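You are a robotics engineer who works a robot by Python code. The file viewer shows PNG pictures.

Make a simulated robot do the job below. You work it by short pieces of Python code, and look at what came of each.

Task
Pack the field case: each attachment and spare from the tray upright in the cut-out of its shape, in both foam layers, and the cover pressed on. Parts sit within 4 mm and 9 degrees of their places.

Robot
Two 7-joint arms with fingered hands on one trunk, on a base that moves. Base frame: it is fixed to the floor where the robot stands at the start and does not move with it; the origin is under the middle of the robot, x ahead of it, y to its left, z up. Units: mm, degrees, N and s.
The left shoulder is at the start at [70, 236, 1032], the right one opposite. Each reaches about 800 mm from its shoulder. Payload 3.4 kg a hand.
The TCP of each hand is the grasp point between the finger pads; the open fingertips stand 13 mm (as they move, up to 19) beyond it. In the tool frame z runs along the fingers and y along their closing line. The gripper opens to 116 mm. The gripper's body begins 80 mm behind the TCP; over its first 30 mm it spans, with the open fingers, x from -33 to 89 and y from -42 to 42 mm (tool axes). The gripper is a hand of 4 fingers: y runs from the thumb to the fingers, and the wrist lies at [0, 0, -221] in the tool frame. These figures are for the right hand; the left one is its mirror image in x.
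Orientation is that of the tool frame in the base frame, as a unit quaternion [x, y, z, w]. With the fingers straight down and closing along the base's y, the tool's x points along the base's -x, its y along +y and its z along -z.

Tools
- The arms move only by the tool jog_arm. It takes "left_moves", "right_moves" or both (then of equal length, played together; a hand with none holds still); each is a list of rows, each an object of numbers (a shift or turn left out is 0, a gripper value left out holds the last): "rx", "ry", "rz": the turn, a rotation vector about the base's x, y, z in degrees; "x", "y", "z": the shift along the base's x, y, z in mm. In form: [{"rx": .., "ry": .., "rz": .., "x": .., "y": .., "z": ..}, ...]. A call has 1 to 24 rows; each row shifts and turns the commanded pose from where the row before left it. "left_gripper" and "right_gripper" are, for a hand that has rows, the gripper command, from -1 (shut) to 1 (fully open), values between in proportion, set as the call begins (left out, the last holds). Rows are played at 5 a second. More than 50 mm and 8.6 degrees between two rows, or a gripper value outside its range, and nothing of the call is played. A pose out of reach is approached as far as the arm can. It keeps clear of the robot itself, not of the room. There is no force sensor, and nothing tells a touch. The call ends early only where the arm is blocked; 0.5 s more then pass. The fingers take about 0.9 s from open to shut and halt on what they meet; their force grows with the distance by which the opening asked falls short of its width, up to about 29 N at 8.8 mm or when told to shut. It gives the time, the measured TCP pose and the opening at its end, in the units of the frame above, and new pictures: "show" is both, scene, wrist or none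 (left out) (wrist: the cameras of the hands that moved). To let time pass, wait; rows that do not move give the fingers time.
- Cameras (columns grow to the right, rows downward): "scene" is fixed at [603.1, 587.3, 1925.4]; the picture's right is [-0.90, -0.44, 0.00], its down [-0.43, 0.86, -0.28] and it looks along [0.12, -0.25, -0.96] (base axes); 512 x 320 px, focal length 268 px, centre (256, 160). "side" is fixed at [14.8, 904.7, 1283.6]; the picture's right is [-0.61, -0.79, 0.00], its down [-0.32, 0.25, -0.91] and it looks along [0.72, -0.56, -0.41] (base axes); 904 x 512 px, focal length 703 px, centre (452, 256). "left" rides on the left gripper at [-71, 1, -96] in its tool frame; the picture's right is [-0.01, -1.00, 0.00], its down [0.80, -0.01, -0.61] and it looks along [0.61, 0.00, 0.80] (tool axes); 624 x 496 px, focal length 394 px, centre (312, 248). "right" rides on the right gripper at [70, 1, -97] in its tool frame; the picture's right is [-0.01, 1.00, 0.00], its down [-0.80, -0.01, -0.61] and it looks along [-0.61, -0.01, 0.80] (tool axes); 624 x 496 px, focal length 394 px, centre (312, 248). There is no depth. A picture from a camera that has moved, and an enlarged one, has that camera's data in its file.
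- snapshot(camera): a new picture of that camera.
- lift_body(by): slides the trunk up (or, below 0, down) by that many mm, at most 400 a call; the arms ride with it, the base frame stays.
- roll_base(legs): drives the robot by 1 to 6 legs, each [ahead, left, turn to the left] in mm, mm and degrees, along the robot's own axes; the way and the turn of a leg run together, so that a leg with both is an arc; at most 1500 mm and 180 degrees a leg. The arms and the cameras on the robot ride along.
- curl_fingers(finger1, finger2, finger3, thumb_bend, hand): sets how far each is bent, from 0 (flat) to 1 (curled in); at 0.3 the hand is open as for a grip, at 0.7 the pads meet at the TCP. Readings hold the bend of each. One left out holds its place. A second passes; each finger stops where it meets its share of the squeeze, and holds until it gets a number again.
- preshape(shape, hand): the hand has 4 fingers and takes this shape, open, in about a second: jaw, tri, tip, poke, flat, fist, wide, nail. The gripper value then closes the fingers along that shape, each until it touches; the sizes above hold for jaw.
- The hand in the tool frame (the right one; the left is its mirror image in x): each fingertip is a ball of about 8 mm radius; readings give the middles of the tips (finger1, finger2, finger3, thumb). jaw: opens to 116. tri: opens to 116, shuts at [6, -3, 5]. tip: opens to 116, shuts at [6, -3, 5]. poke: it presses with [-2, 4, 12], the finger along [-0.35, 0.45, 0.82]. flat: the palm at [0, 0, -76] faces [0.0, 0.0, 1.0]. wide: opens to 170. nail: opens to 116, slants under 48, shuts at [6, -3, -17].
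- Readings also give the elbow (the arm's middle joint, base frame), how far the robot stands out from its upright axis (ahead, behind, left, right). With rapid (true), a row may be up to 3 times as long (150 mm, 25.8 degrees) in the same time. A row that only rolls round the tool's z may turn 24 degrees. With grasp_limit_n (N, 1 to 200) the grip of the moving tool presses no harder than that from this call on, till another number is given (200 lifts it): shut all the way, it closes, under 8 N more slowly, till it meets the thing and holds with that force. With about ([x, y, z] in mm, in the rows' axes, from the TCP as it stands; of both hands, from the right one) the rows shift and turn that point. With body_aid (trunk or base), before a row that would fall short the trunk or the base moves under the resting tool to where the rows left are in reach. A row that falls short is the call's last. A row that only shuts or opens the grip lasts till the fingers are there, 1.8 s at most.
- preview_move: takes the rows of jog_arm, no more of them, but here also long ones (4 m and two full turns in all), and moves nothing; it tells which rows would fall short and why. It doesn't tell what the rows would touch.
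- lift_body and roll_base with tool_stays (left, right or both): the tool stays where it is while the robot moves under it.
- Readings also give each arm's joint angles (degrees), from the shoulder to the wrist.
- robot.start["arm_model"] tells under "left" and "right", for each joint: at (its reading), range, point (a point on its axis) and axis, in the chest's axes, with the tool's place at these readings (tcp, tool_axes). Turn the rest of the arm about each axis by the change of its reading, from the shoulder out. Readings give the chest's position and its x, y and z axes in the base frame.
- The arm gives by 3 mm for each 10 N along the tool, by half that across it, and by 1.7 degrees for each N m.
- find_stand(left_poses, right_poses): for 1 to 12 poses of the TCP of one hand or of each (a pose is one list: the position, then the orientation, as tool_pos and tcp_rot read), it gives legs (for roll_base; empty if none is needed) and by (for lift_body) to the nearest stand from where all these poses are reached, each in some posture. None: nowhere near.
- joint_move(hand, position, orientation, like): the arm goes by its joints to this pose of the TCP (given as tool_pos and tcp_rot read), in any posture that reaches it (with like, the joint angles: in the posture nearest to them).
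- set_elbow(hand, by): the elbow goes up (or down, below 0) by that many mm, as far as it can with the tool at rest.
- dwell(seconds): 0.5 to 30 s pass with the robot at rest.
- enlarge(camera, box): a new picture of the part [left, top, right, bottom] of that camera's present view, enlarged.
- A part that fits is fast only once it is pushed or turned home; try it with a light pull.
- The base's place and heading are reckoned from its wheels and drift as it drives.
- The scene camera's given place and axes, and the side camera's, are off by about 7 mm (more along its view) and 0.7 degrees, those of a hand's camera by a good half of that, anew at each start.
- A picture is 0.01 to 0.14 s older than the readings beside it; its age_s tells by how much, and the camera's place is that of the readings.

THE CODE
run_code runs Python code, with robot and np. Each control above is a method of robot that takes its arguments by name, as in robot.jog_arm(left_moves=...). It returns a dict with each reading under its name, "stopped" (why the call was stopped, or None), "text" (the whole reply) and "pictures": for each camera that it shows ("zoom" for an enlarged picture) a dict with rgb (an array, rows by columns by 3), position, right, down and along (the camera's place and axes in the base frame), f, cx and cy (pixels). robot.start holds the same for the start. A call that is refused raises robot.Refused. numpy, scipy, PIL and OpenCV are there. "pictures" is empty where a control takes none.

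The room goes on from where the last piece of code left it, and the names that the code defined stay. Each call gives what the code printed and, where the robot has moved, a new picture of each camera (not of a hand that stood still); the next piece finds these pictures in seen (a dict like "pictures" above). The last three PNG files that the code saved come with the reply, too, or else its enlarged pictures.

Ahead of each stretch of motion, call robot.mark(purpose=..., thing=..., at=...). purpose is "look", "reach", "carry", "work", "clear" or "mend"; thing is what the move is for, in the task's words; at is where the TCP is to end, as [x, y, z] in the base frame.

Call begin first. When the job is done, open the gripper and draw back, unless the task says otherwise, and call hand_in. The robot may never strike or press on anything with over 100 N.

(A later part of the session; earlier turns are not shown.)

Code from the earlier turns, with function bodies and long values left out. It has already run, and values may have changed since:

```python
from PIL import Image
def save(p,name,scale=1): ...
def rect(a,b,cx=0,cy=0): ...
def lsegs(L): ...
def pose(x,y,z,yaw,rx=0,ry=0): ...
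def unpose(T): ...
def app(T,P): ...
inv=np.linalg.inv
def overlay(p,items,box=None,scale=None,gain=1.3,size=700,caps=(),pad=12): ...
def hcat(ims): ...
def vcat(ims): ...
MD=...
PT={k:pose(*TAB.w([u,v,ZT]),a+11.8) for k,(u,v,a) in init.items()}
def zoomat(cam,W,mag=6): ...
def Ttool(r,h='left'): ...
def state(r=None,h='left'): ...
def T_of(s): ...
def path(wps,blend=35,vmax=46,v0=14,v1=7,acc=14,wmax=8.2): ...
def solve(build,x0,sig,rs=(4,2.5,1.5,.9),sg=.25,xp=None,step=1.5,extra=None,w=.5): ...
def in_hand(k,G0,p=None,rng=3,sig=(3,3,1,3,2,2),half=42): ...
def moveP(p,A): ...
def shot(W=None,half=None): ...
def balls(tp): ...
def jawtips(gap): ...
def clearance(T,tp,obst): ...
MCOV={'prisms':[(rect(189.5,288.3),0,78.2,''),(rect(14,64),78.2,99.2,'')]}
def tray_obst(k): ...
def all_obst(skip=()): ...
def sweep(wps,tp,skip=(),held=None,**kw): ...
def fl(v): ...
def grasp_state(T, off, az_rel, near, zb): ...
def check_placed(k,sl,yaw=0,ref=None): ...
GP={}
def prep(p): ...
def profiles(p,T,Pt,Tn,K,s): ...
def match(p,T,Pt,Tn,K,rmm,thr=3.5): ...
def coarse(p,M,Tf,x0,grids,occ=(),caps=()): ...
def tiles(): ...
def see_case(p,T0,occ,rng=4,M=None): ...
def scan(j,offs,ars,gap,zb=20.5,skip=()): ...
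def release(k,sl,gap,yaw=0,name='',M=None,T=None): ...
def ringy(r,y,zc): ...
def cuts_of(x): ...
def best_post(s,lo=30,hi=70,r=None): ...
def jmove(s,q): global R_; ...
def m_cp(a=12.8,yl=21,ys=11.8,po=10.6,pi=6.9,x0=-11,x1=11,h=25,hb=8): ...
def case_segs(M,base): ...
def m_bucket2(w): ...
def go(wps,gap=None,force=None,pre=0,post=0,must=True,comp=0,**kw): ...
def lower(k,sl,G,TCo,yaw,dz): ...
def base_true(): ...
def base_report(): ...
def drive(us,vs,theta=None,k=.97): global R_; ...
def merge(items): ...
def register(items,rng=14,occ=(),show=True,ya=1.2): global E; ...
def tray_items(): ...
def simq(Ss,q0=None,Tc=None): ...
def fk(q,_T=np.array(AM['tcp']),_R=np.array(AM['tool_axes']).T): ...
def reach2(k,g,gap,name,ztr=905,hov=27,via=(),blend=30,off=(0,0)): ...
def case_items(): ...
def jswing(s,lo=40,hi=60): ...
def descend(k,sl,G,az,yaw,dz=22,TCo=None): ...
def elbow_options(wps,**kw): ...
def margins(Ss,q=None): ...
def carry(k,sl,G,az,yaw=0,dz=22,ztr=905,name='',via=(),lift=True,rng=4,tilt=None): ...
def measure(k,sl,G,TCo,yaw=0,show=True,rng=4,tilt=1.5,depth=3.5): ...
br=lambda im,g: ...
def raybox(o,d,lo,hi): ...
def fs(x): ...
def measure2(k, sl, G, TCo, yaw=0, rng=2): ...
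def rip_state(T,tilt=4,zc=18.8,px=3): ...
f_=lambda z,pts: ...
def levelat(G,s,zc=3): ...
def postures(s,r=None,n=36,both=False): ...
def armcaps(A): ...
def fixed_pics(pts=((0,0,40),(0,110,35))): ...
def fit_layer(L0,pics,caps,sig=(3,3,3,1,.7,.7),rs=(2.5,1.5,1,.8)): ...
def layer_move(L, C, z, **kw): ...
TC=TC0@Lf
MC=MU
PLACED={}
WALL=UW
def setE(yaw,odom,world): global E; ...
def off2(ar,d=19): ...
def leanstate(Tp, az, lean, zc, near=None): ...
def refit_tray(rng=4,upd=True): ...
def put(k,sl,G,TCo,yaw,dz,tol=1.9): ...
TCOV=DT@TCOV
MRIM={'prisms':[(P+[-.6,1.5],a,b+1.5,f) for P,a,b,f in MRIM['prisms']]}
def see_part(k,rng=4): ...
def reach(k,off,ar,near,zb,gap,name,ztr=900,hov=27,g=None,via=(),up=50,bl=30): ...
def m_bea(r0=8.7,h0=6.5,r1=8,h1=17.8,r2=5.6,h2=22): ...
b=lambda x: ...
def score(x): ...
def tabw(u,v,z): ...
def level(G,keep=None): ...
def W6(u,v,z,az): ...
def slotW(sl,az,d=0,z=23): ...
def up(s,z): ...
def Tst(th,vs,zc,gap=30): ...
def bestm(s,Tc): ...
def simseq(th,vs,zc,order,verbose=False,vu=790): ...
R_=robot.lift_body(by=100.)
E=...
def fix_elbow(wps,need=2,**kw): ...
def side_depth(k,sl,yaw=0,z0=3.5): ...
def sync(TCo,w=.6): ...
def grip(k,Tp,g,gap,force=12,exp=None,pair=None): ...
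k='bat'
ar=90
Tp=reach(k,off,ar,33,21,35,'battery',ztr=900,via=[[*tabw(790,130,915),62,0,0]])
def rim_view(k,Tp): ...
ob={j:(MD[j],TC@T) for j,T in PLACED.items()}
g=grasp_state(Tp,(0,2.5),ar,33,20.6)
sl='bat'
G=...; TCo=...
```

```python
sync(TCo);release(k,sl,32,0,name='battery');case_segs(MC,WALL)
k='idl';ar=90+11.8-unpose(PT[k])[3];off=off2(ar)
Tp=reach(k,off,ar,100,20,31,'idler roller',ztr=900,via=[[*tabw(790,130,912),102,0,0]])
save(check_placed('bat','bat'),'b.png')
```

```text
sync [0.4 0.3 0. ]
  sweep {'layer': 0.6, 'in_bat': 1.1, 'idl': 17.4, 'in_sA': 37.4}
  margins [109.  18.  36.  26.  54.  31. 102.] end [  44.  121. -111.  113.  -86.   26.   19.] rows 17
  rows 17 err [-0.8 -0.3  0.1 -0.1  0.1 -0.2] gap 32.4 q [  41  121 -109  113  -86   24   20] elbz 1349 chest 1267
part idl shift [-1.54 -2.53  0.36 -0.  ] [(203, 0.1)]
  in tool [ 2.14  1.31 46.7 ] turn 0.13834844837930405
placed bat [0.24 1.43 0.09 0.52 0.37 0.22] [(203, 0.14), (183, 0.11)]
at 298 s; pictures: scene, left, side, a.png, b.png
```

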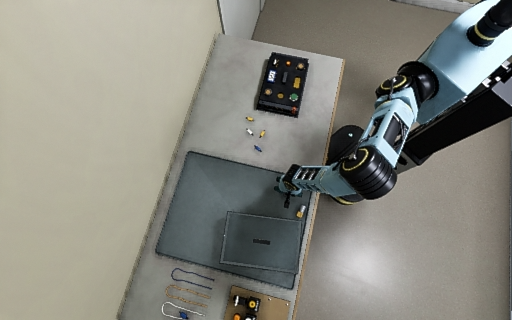

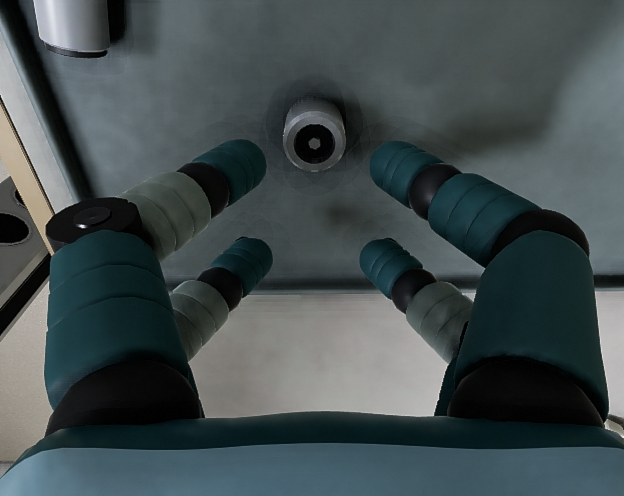

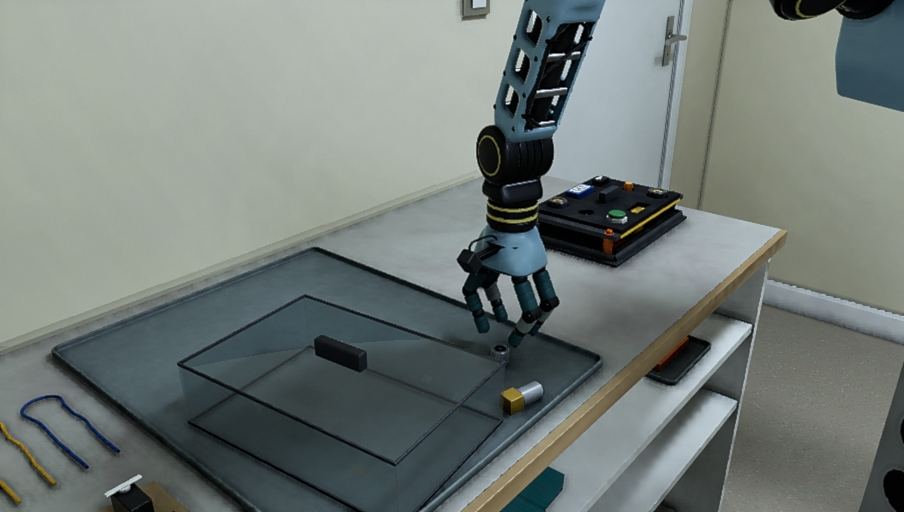

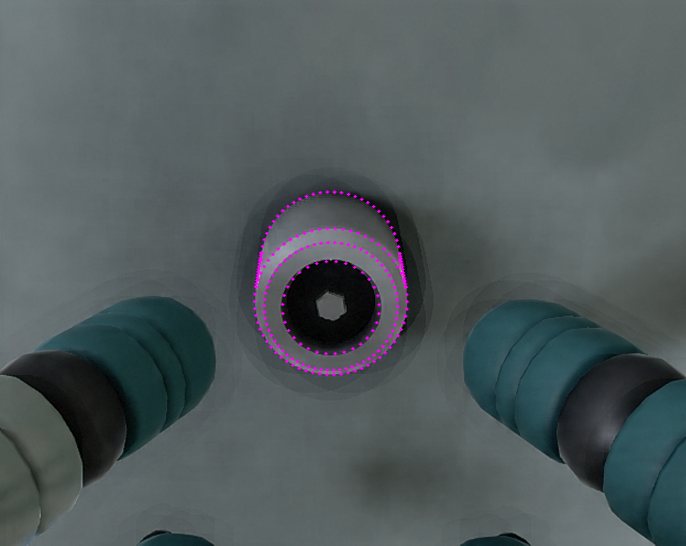

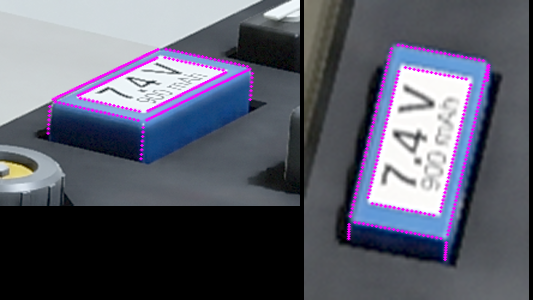

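```python
g=grasp_state(Tp,off,ar,100,20);G=grip(k,Tp,g,12,11,(14,24));assert abs(G[0,3]+19)<3
sl='idl';G,TCo=carry(k,sl,G,103,0,22,905,'idler roller',via=[[*tabw(750,110,918),102,0,0]]);print(R_['left_finger_gap'],R_['left_fingertips'])
```

```text
rows 4 err [ 0.4 -0.2  1.  -0.1 -0.1  0.2] gap 32.4 q [  40  115 -111  109  -87   21   22] elbz 1330 chest 1267
  grip gap 18.5 [[-19.3, 18.5, 5.2], [19.1, 9.9, 2.5], [19.0, -10.2, 1.6], [-18.5, -16.9, 3.4]]
in hand idl shift [-0.04  0.36 -0.02  0.   -0.7  -0.35] sd [0.11 0.2  0.42 0.01 0.34 0.32] [(166, 0.13)] origin in tool [-19.36   0.77  20.02]
  sweep {'layer': 9.5, 'case': 19.2, 'in_sA': 21.9, 'in_hex': 22.4}
  margins [105.  18.  36.  23.  52.  31.  94.] end [  49.   59.  -67.  102. -112.   82.   78.] rows 15
  rows 15 err [ 0.1 -0.4 -1.8  0.2 -0.2 -0.3] gap 17.2 q [  50   60  -69  103 -112   80   79] elbz 1174 chest 1268
in hand idl shift [ 0.07 -0.13 -0.07  0.   -0.89 -1.21] sd [0.12 0.18 0.39 0.01 0.38 0.41] [(157, 0.1)] origin in tool [-19.35   0.77  20.09]
case shift [-2.12 -0.03 -0.46  0.36 -0.09 -0.77] [(243, 0.07), (55, 0.07), (90, 0.06), (85, 0.1)]
part in slot: hand cam [ 2.51 -1.16 20.54  1.11 -1.15 -0.46] with side [ 2.22 -2.19 18.83  1.09 -0.41 -2.07] [(143, 0.32), (144, 0.11)]
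17.2 [[-19.3, 18.5, 5.2], [18.8, 5.8, 1.1], [18.4, -5.8, 0.2], [-19.4, -15.5, 3.5]]
at 304 s; pictures: scene, left, side, g.png, a.png
```

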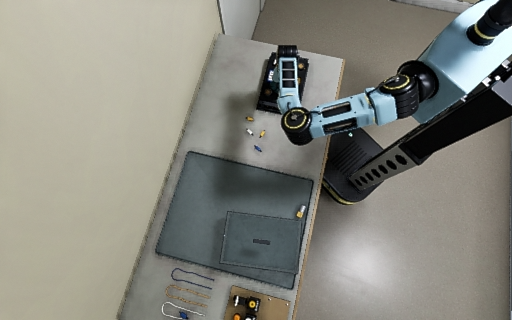

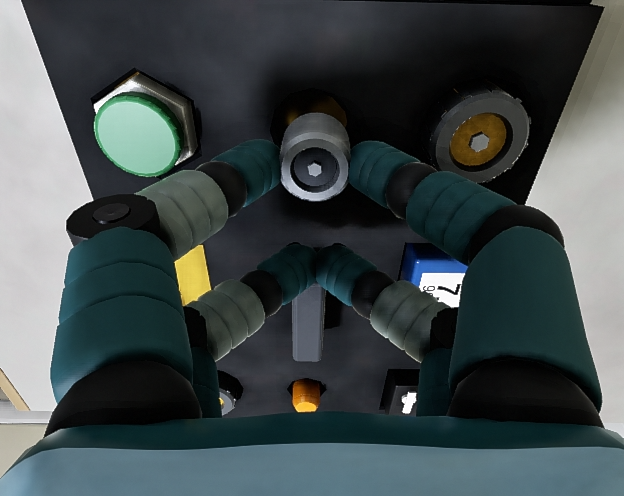

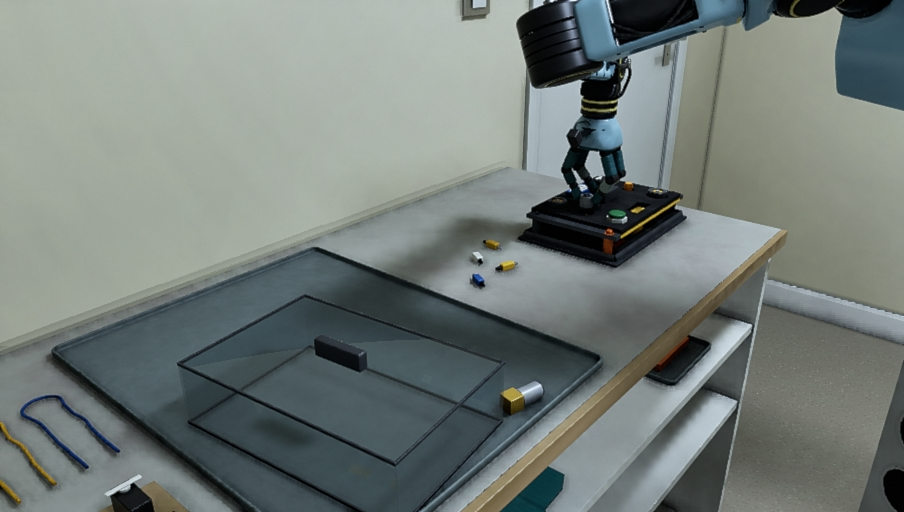

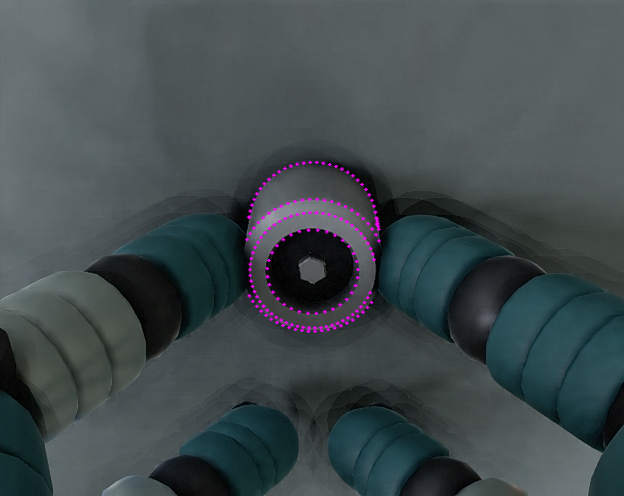

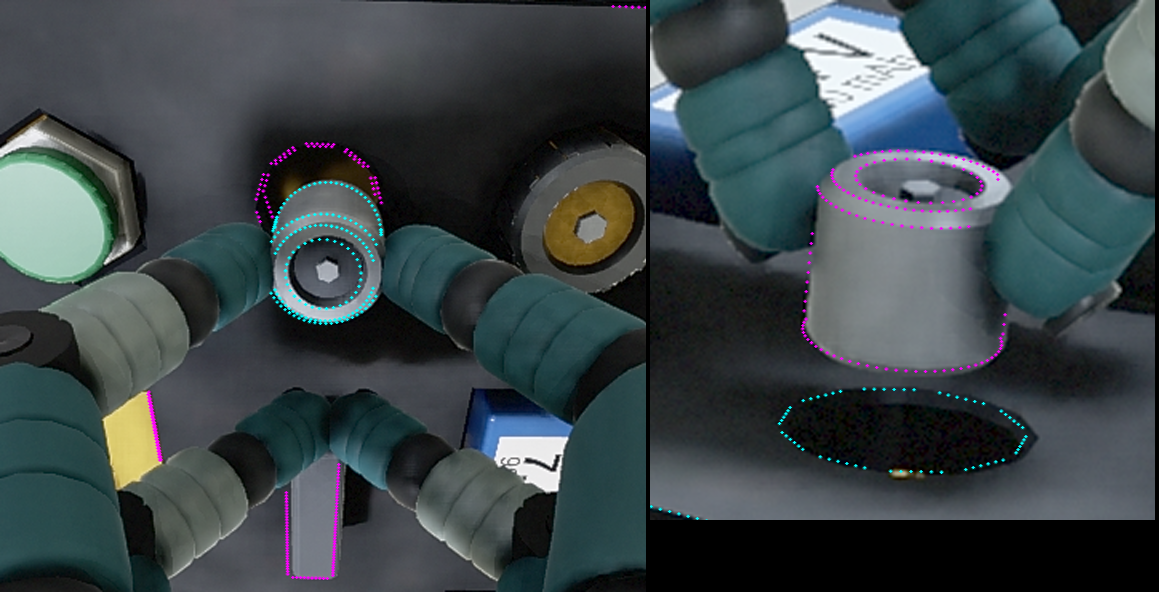

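```python
TCo=TCo@pose(0,-.8,0,0)
try: G,TCo=put(k,sl,G,TCo,0,3.4)
except RuntimeError as ex: print(ex);G,TCo=GP['G'],GP['TCo']
zz=side_depth(k,sl,0,3.4)
```

```text
rows 4 err [-1.4  0.   0.7  0.1  0.1  0.2] gap 17.2 q [  49   59  -70  102 -114   78   79] elbz 1167 chest 1268
in hand idl shift [ 0.15  0.85  1.2  -0.   -1.03  1.2 ] sd [0.13 0.27 0.42 0.01 0.5  0.44] [(137, 0.1)] origin in tool [-19.12   0.72  20.6 ]
case shift [-1.25  0.61  0.41  0.43 -0.21 -0.25] [(279, 0.04), (88, 0.01), (78, 0.01), (69, 0.1)]
part in slot: hand cam [ 0.64  0.02  5.06  0.79 -0.76 -0.81] with side [ 0.27 -0.82  4.07  0.82 -1.78  0.13] [(155, 0.15), (71, 0.27)]
  TCP over the slot floor 25.5
side only [-1.28 -0.26  4.3  -0.   -0.42 -1.36] [(74, 0.08)]
at 305 s; pictures: scene, left, side, a.png, b.png
```

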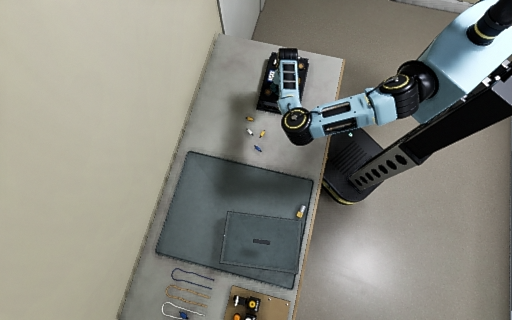

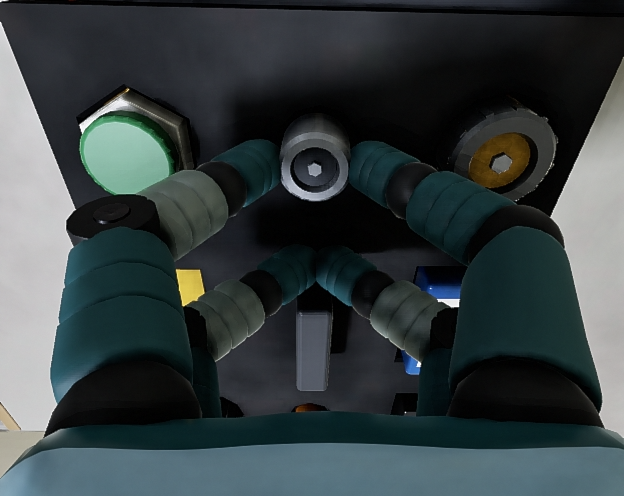

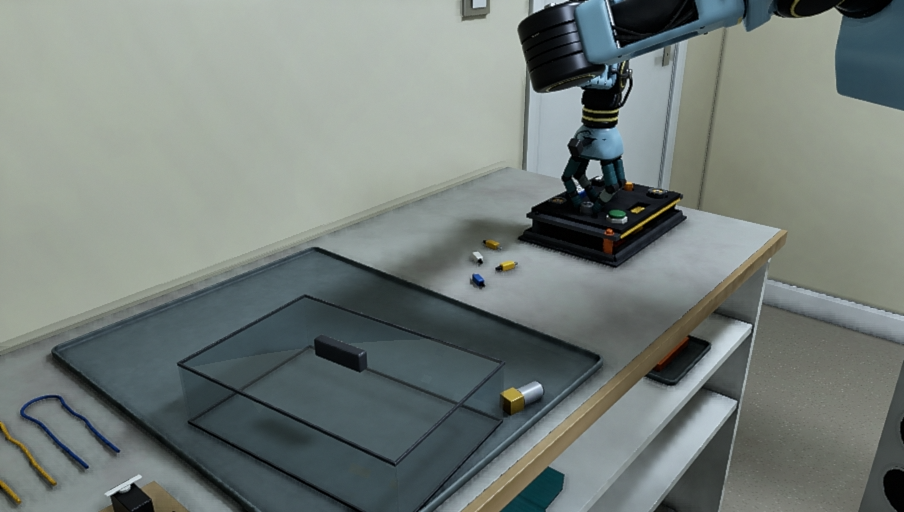

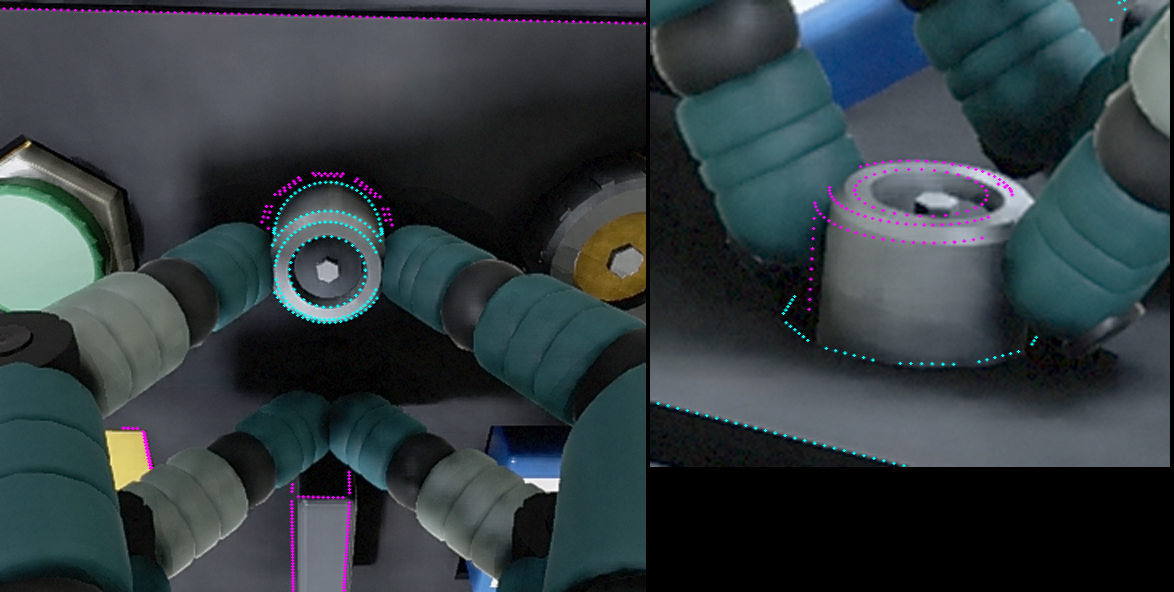

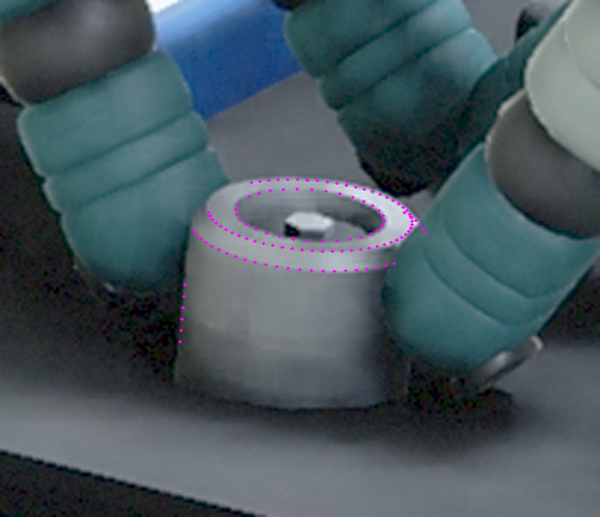

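```python
sync(TCo);release(k,sl,27,0,name='idler roller');case_segs(MC,WALL)
k='mot';ar=90;off=(0,0)
Tp=reach(k,off,ar,88,21,27,'gear motor',ztr=912,via=[[*tabw(770,130,915),95,0,0]],bl=24)
save(check_placed('idl','idl'),'b.png');rim_view(k,Tp)
```

```text
sync [1.9 0.1 0. ]
  sweep {'in_idl': 1.6, 'layer': 2.1, 'in_sA': 9.5, 'in_hex': 10.3}
  margins [107.   6.  19.  25.  50.  32.  92.] end [  56.  132. -128.  107.  -74.   25.  -23.] rows 18
  rows 18 err [ 0.3 -0.4 -0.3  0.1 -0.  -0.2] gap 27.1 q [  50  129 -127  107  -66   20  -27] elbz 1354 chest 1268
part mot shift [ 1.   -3.87 -0.44  2.29] [(110, 0.16)]
  in tool [ 3.46 -0.74 48.18] turn 2.2365999344187912
placed idl [-1.77  0.26 -0.38 -0.   -0.56 -0.38] [(92, 0.05), (98, 0.15)]
at 312 s; pictures: scene, left, side, a.png, b.png, c.png
```

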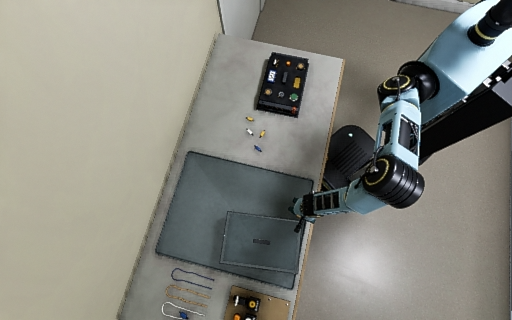

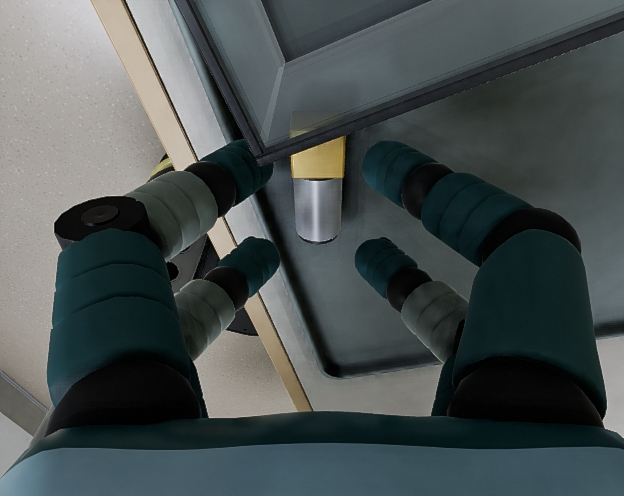

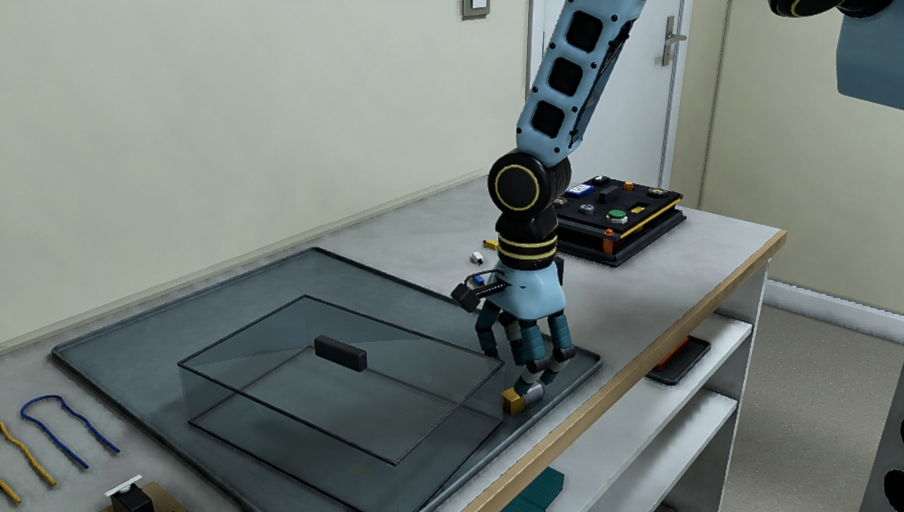

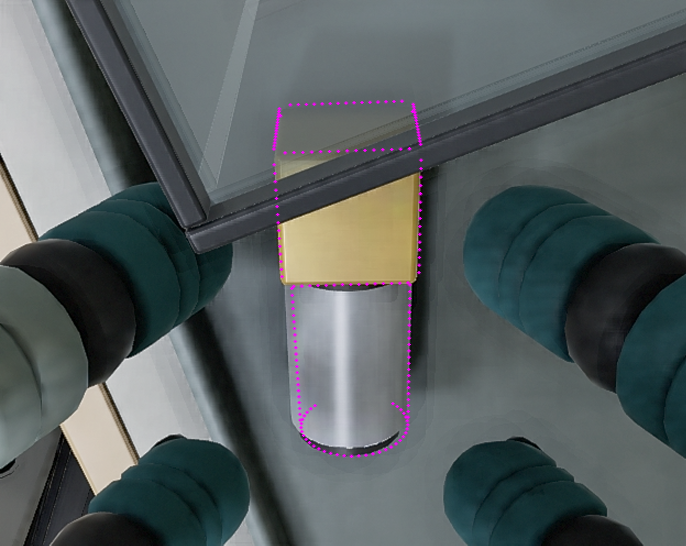

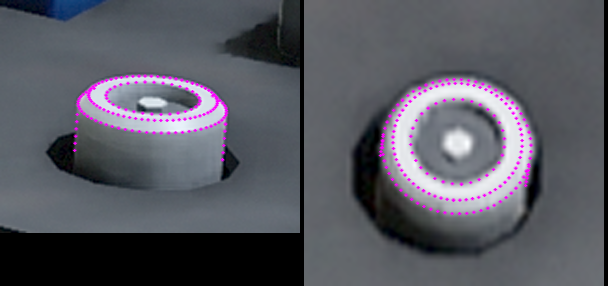

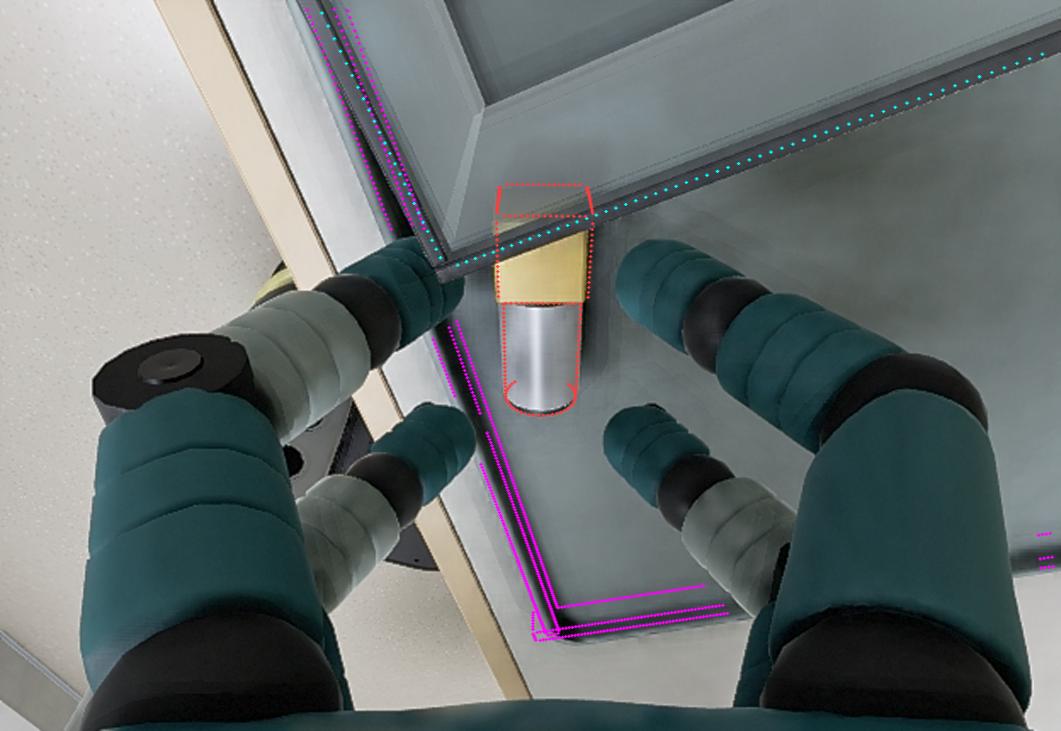

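```python
def m_motor(r=9.9):
    t=np.radians(np.arange(0,360,15));ring=np.c_[r*np.cos(t),np.full(24,-25.),10+r*np.sin(t)]
    return {'prisms':[(rect(20,20,0,16),0,20,''),(rect(14,32,0,-10),3,17,'h')],'segs':lsegs(ring),'hcyl':(r,10,-25,6),'h':20}
MD['mot']=m_motor();Tp,p=see_part('mot',5);a=np.array(Image.open('a.png'))
A=inv(E)@pose(*(app(E,Tp[:3,3])-PT[k][:3,3]),0);TB=pose(0,0,0,11.8)
def lines(us,zs): return {'segs':[((u,215,z),(u,345,z)) for u,z in zip(us,zs)]}
ps=zoomat('side',app(TB,[545,270,805]));ph=shot(app(A@TB,[545,280,805]),35);pn=zoomat('scene',app(TB,[545,270,805]))
it=lambda T:[(lines([540],[798]),T,()),(lines([545],[802.3]),T,()),(lines([542],[810]),T,())]
save(vcat([hcat([a,overlay(ph,it(A@TB),box=[0,0,624,496],scale=1.1,gain=1.7)]),hcat([overlay(ps,it(TB),box=[150,0,800,512],scale=1.1,gain=1.7),overlay(pn,it(TB),box=[170,70,340,250],scale=3.2,gain=1.7)])]),'a.png')
```

```text
part mot shift [ 0.6  -3.48  0.24  1.11] [(130, 0.09)]
at 312 s; pictures: a.png
```

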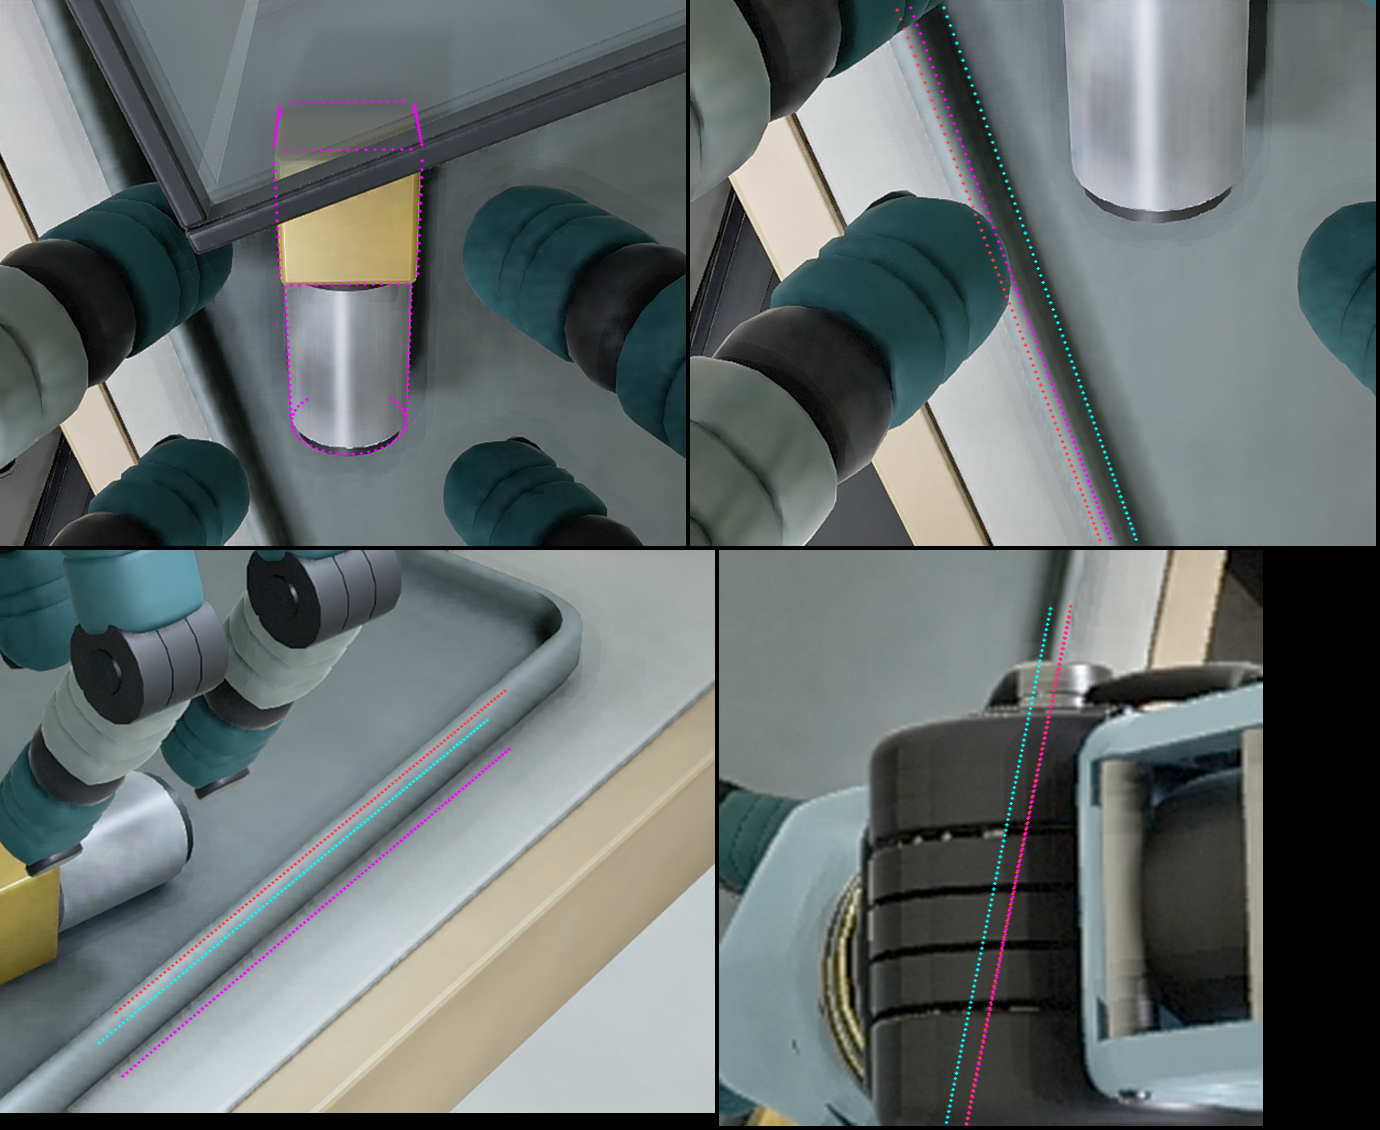

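```python
g=grasp_state(Tp,(1.0,3),ar,88,21.0);print(g-state(),clearance(T_of(g),jawtips(27),{'cover':(MCOV,A@TCOV)}))
G=grip(k,Tp,g,9,14,(13,23));print(G[:3,3])
z=zoomat('side',PT['mot'][:3,3]+[0,0,15]);save(z['rgb'],'b.png')
```

```text
[  1.39  -0.16 -26.49   1.06   0.     0.16] {'cover': 12.0}
  rows 4 err [-0.4  0.8  1.1 -0.2  0.1  0.1] gap 27.1 q [  51  123 -131  104  -66   16  -25] elbz 1334 chest 1268
  grip gap 17.3 [[-18.6, 15.0, 4.6], [18.9, 12.2, 3.1], [19.2, -12.2, 2.6], [-19.5, -15.4, 4.2]]
in hand mot shift [ 1.08  1.34 -0.06  0.21  0.16  0.03] sd [0.13 0.53 0.64 0.48 0.41 0.45] [(54, 0.06)] origin in tool [ 1.62 -0.12 21.06]
[ 1.65 -0.13 21.06]
at 314 s; pictures: scene, left, side, g.png, b.png
```

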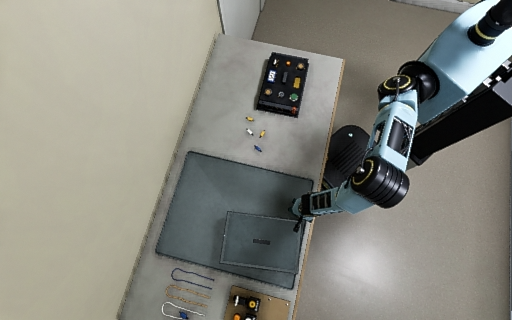

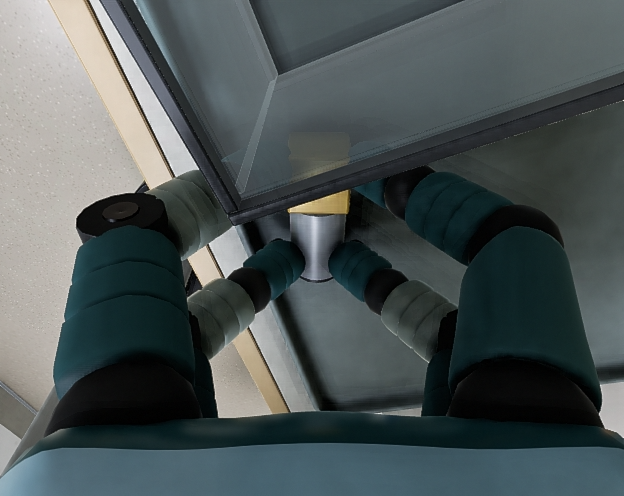

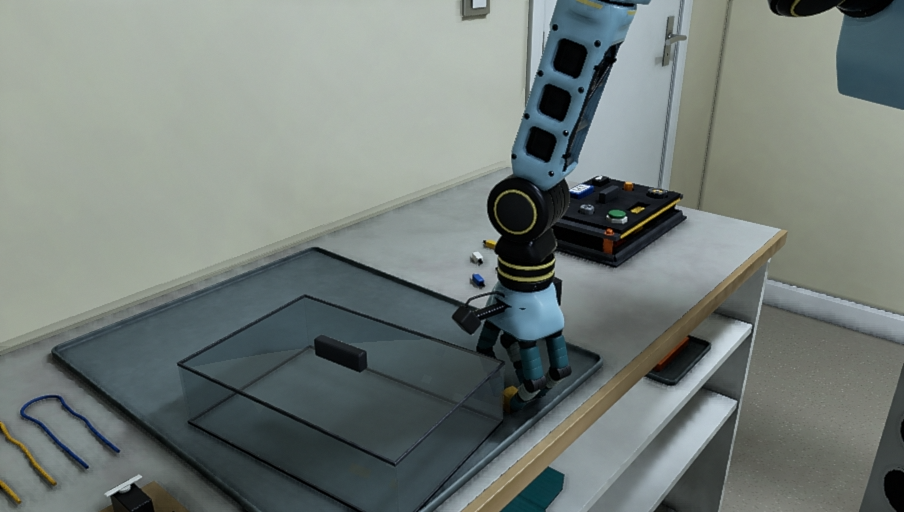

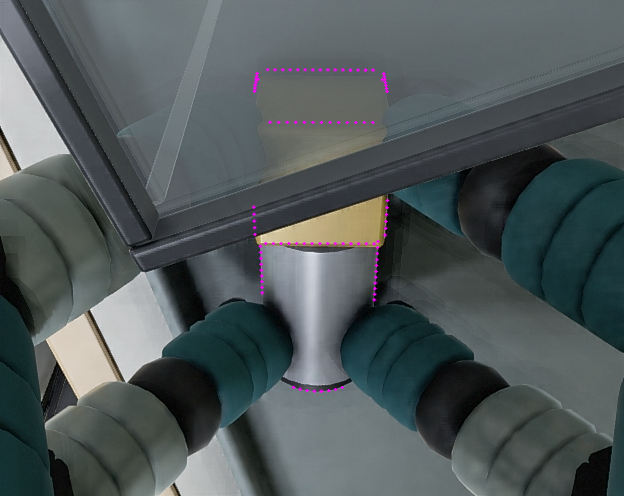

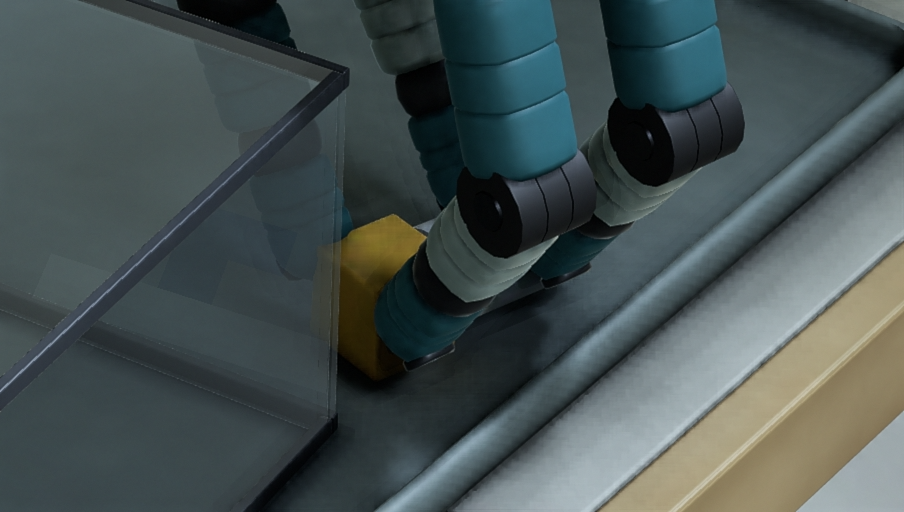

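```python
sl='mot';robot.mark(purpose='carry',thing='gear motor',at=fl(app(inv(E),slotW('mot',91)[:3])))
go([state()+[0,0,16,0,0,0]],v0=4,acc=4,v1=8,vmax=10);print(R_['left_fingertips'])
G2,p=in_hand(k,G,sig=(3,3,1.5,3,4,4));print(unpose(Ttool(R_)@G2))
z=zoomat('side',PT['mot'][:3,3]+[0,0,25]);save(hcat([overlay(p,[(MD[k],Ttool(R_)@G2,())],caps=p['caps'],box=[0,0,624,496],scale=1,gain=1.4),z['rgb']]),'b.png')
```

```text
rows 3 err [ 0.7 -0.1 -0.9 -0.   0.2 -0. ] gap 17.0 q [  49  126 -127  106  -66   18  -25] elbz 1345 chest 1268
[[-18.6, 15.0, 4.6], [20.0, 5.7, 0.8], [19.2, -5.9, 0.5], [-19.4, -15.0, 2.7]]
in hand mot shift [ 0.42  1.2  -1.25 -0.19  1.51 -1.29] sd [0.21 0.43 0.73 0.36 0.86 0.92] [(67, 0.07)] origin in tool [ 0.44 -0.5  22.32]
[498.95 434.14 819.78  -2.41   1.8   -1.15]
at 315 s; pictures: scene, left, side, b.png
```

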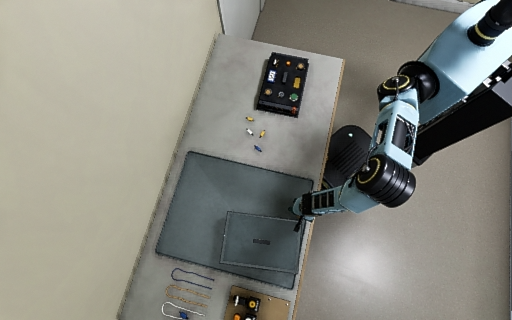

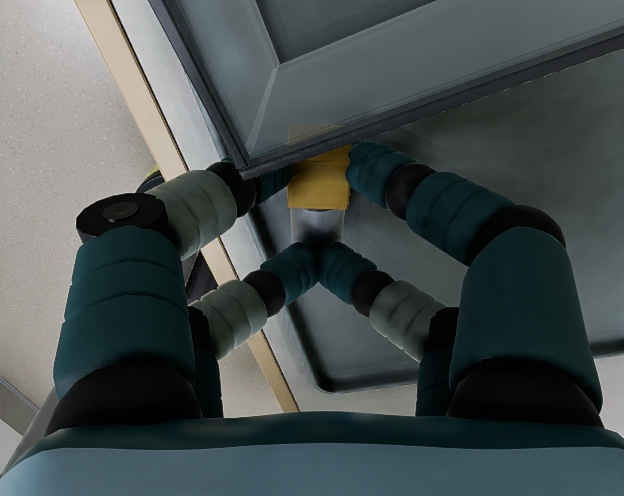

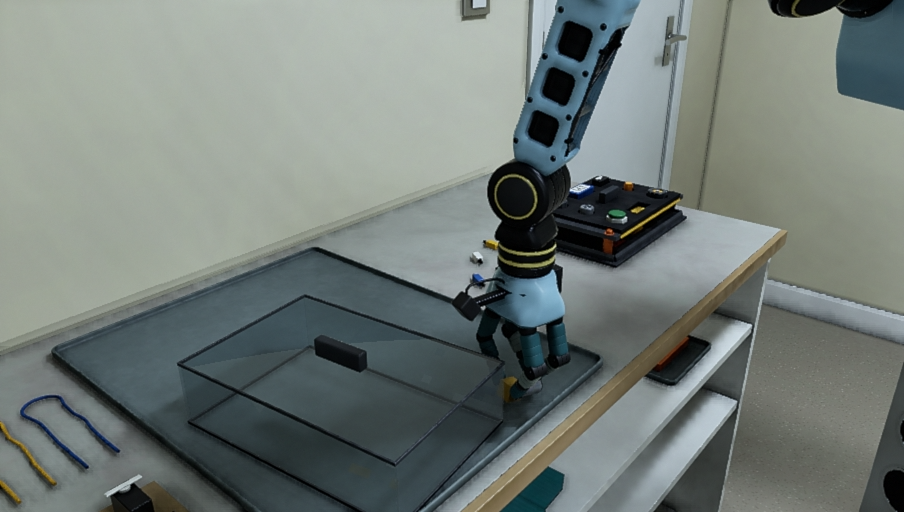

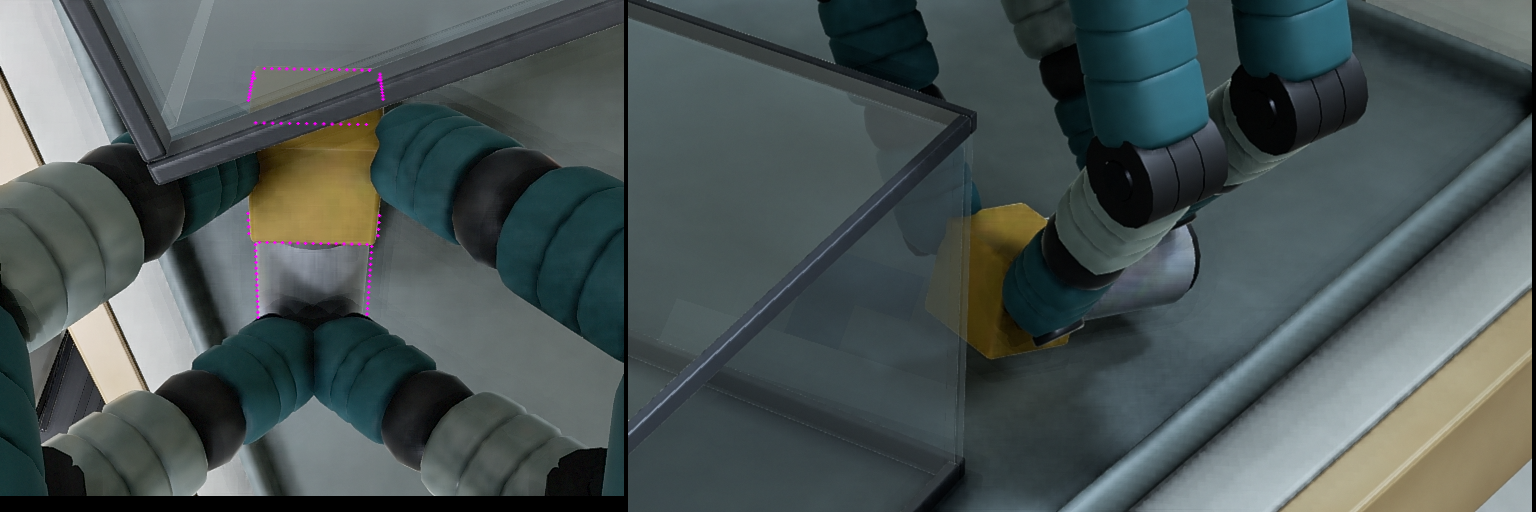

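```python
Tt=Ttool(R_);piv=np.array([0,20.6,17.]);best=None
T00=Tt@G
def Tm(x): return pose(*x[:3],0)@T00@pose(*piv,x[3],x[4],x[5])@pose(*-piv,0)
p=shot(T00[:3,3]+[0,0,5],42);ps=prep(moveP(zoomat('side',app(inv(A),T00[:3,3])+[0,0,5]),A))
x=coarse(ps,MD[k],Tm,np.array([0,0,0,0,22.,0]),{4:np.arange(-6,6.1,1),0:np.arange(-2,2.1,.5),2:np.arange(-2,2.1,.5)},(),p['caps'])
x,sd,e=solve(lambda x:[(q,MD[k],Tm(x),(),p['caps']) for q in(p,ps)],x,[2,2,2,2,4,2],rs=(1.5,1,.7));print(x,e);Tnow=Tm(x)
print('lowest can point',app(Tnow,[0,-25,.1]),'floor',(A@PT[k])[2,3],'pivot in tool',app(inv(Tt),app(Tnow,piv)))
save(hcat([overlay(p,[(MD[k],Tnow,())],caps=p['caps'],box=[0,0,624,496],scale=1,gain=1.4),overlay(ps,[(MD[k],Tnow,())],caps=p['caps'],size=600,pad=60,gain=1.6)]),'b.png')
s0=state();zf=(A@PT[k])[2,3];pv=np.array([-19,0,3.7]);P0=app(Tt,pv);R11=pose(0,0,0,11)[:3,:3]
t=np.radians(s0[3]);s1=np.r_[0,0,0,s0[3],11*np.array([-np.sin(t),np.cos(t)])];P1=P0+R11@[13,-14,0];P1[2]=zf+17.3;s1[:3]=P1-T_of(s1)[:3,:3]@pv
obs={'cover':(MCOV,A@TCOV),'rim':(MRIM,A@TB)}
for f in(0,.33,.66,1):print(clearance(T_of(s0+(s1-s0)*f),R_['left_fingertips'],obs))
print(s1-s0,clearance(T_of(s1),jawtips(27),obs),margins(path([s0,s1]))[0].round(),'far tips over floor',app(T_of(s1),R_['left_fingertips'])[:,2]-zf)
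```

```text
[-0.06 -0.79  1.46 -0.01 14.56  0.35] [(73, 0.15), (57, 0.17)]
lowest can point [497.53 412.93 811.59] floor 804.4102521181348 pivot in tool [-18.16  -0.03   2.6 ]
{'cover': 10.9, 'rim': 22.7}
{'cover': 12.9, 'rim': 21.0}
{'cover': 10.3, 'rim': 21.0}
{'cover': 7.4, 'rim': 21.8}
[ 15.47 -10.19 -13.13   0.   -11.23   0.39] {'cover': 7.5, 'rim': 13.6} [103.  19.  13.  38.  98.  80. 130.] far tips over floor [16.49 27.59 27.73 18.21]
at 315 s; pictures: b.png
```

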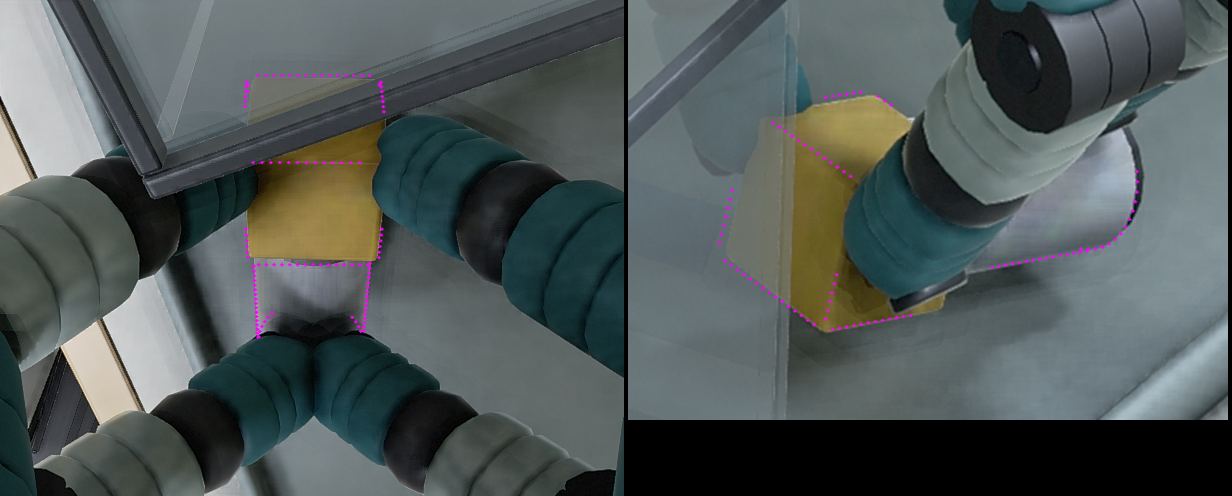

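```python
p0=shot(T00[:3,3]+[0,0,5],42);z0=zoomat('side',app(inv(A),T00[:3,3])+[0,0,5])
r=robot.dwell(seconds=4);print(r['left_fingertips'],r['left_tool_pos'],R_['left_tool_pos'])
p=shot(T00[:3,3]+[0,0,5],42);ps=prep(moveP(zoomat('side',app(inv(A),T00[:3,3])+[0,0,5]),A))
x2,sd,e=solve(lambda x:[(q,MD[k],Tm(x),(),p['caps']) for q in(p,ps)],x,[2,2,2,2,4,2],rs=(1.5,1,.7));print(x,x2,e)
d=np.abs(ps['rgb'].astype(int)-z0['rgb']).sum(2);print(d.mean(),(d>60).sum())
save(hcat([z0['rgb'][100:450,200:700],ps['rgb'][100:450,200:700],np.dstack([np.clip(d*3,0,255).astype(np.uint8)]*3)[100:450,200:700]]),'b.png')
```

```text
[[-18.6, 15.0, 4.6], [20.0, 5.7, 0.8], [19.2, -5.9, 0.5], [-19.4, -15.0, 2.7]] [498.6, 434.7, 842.0] [498.5, 434.5, 842.1]
[-0.06 -0.79  1.46 -0.01 14.56  0.35] [ 0.12 -1.01  1.19 -0.37 13.55  0.19] [(69, 0.11), (56, 0.15)]
5.273467747511062 4989
at 319 s; pictures: scene, side, b.png
```

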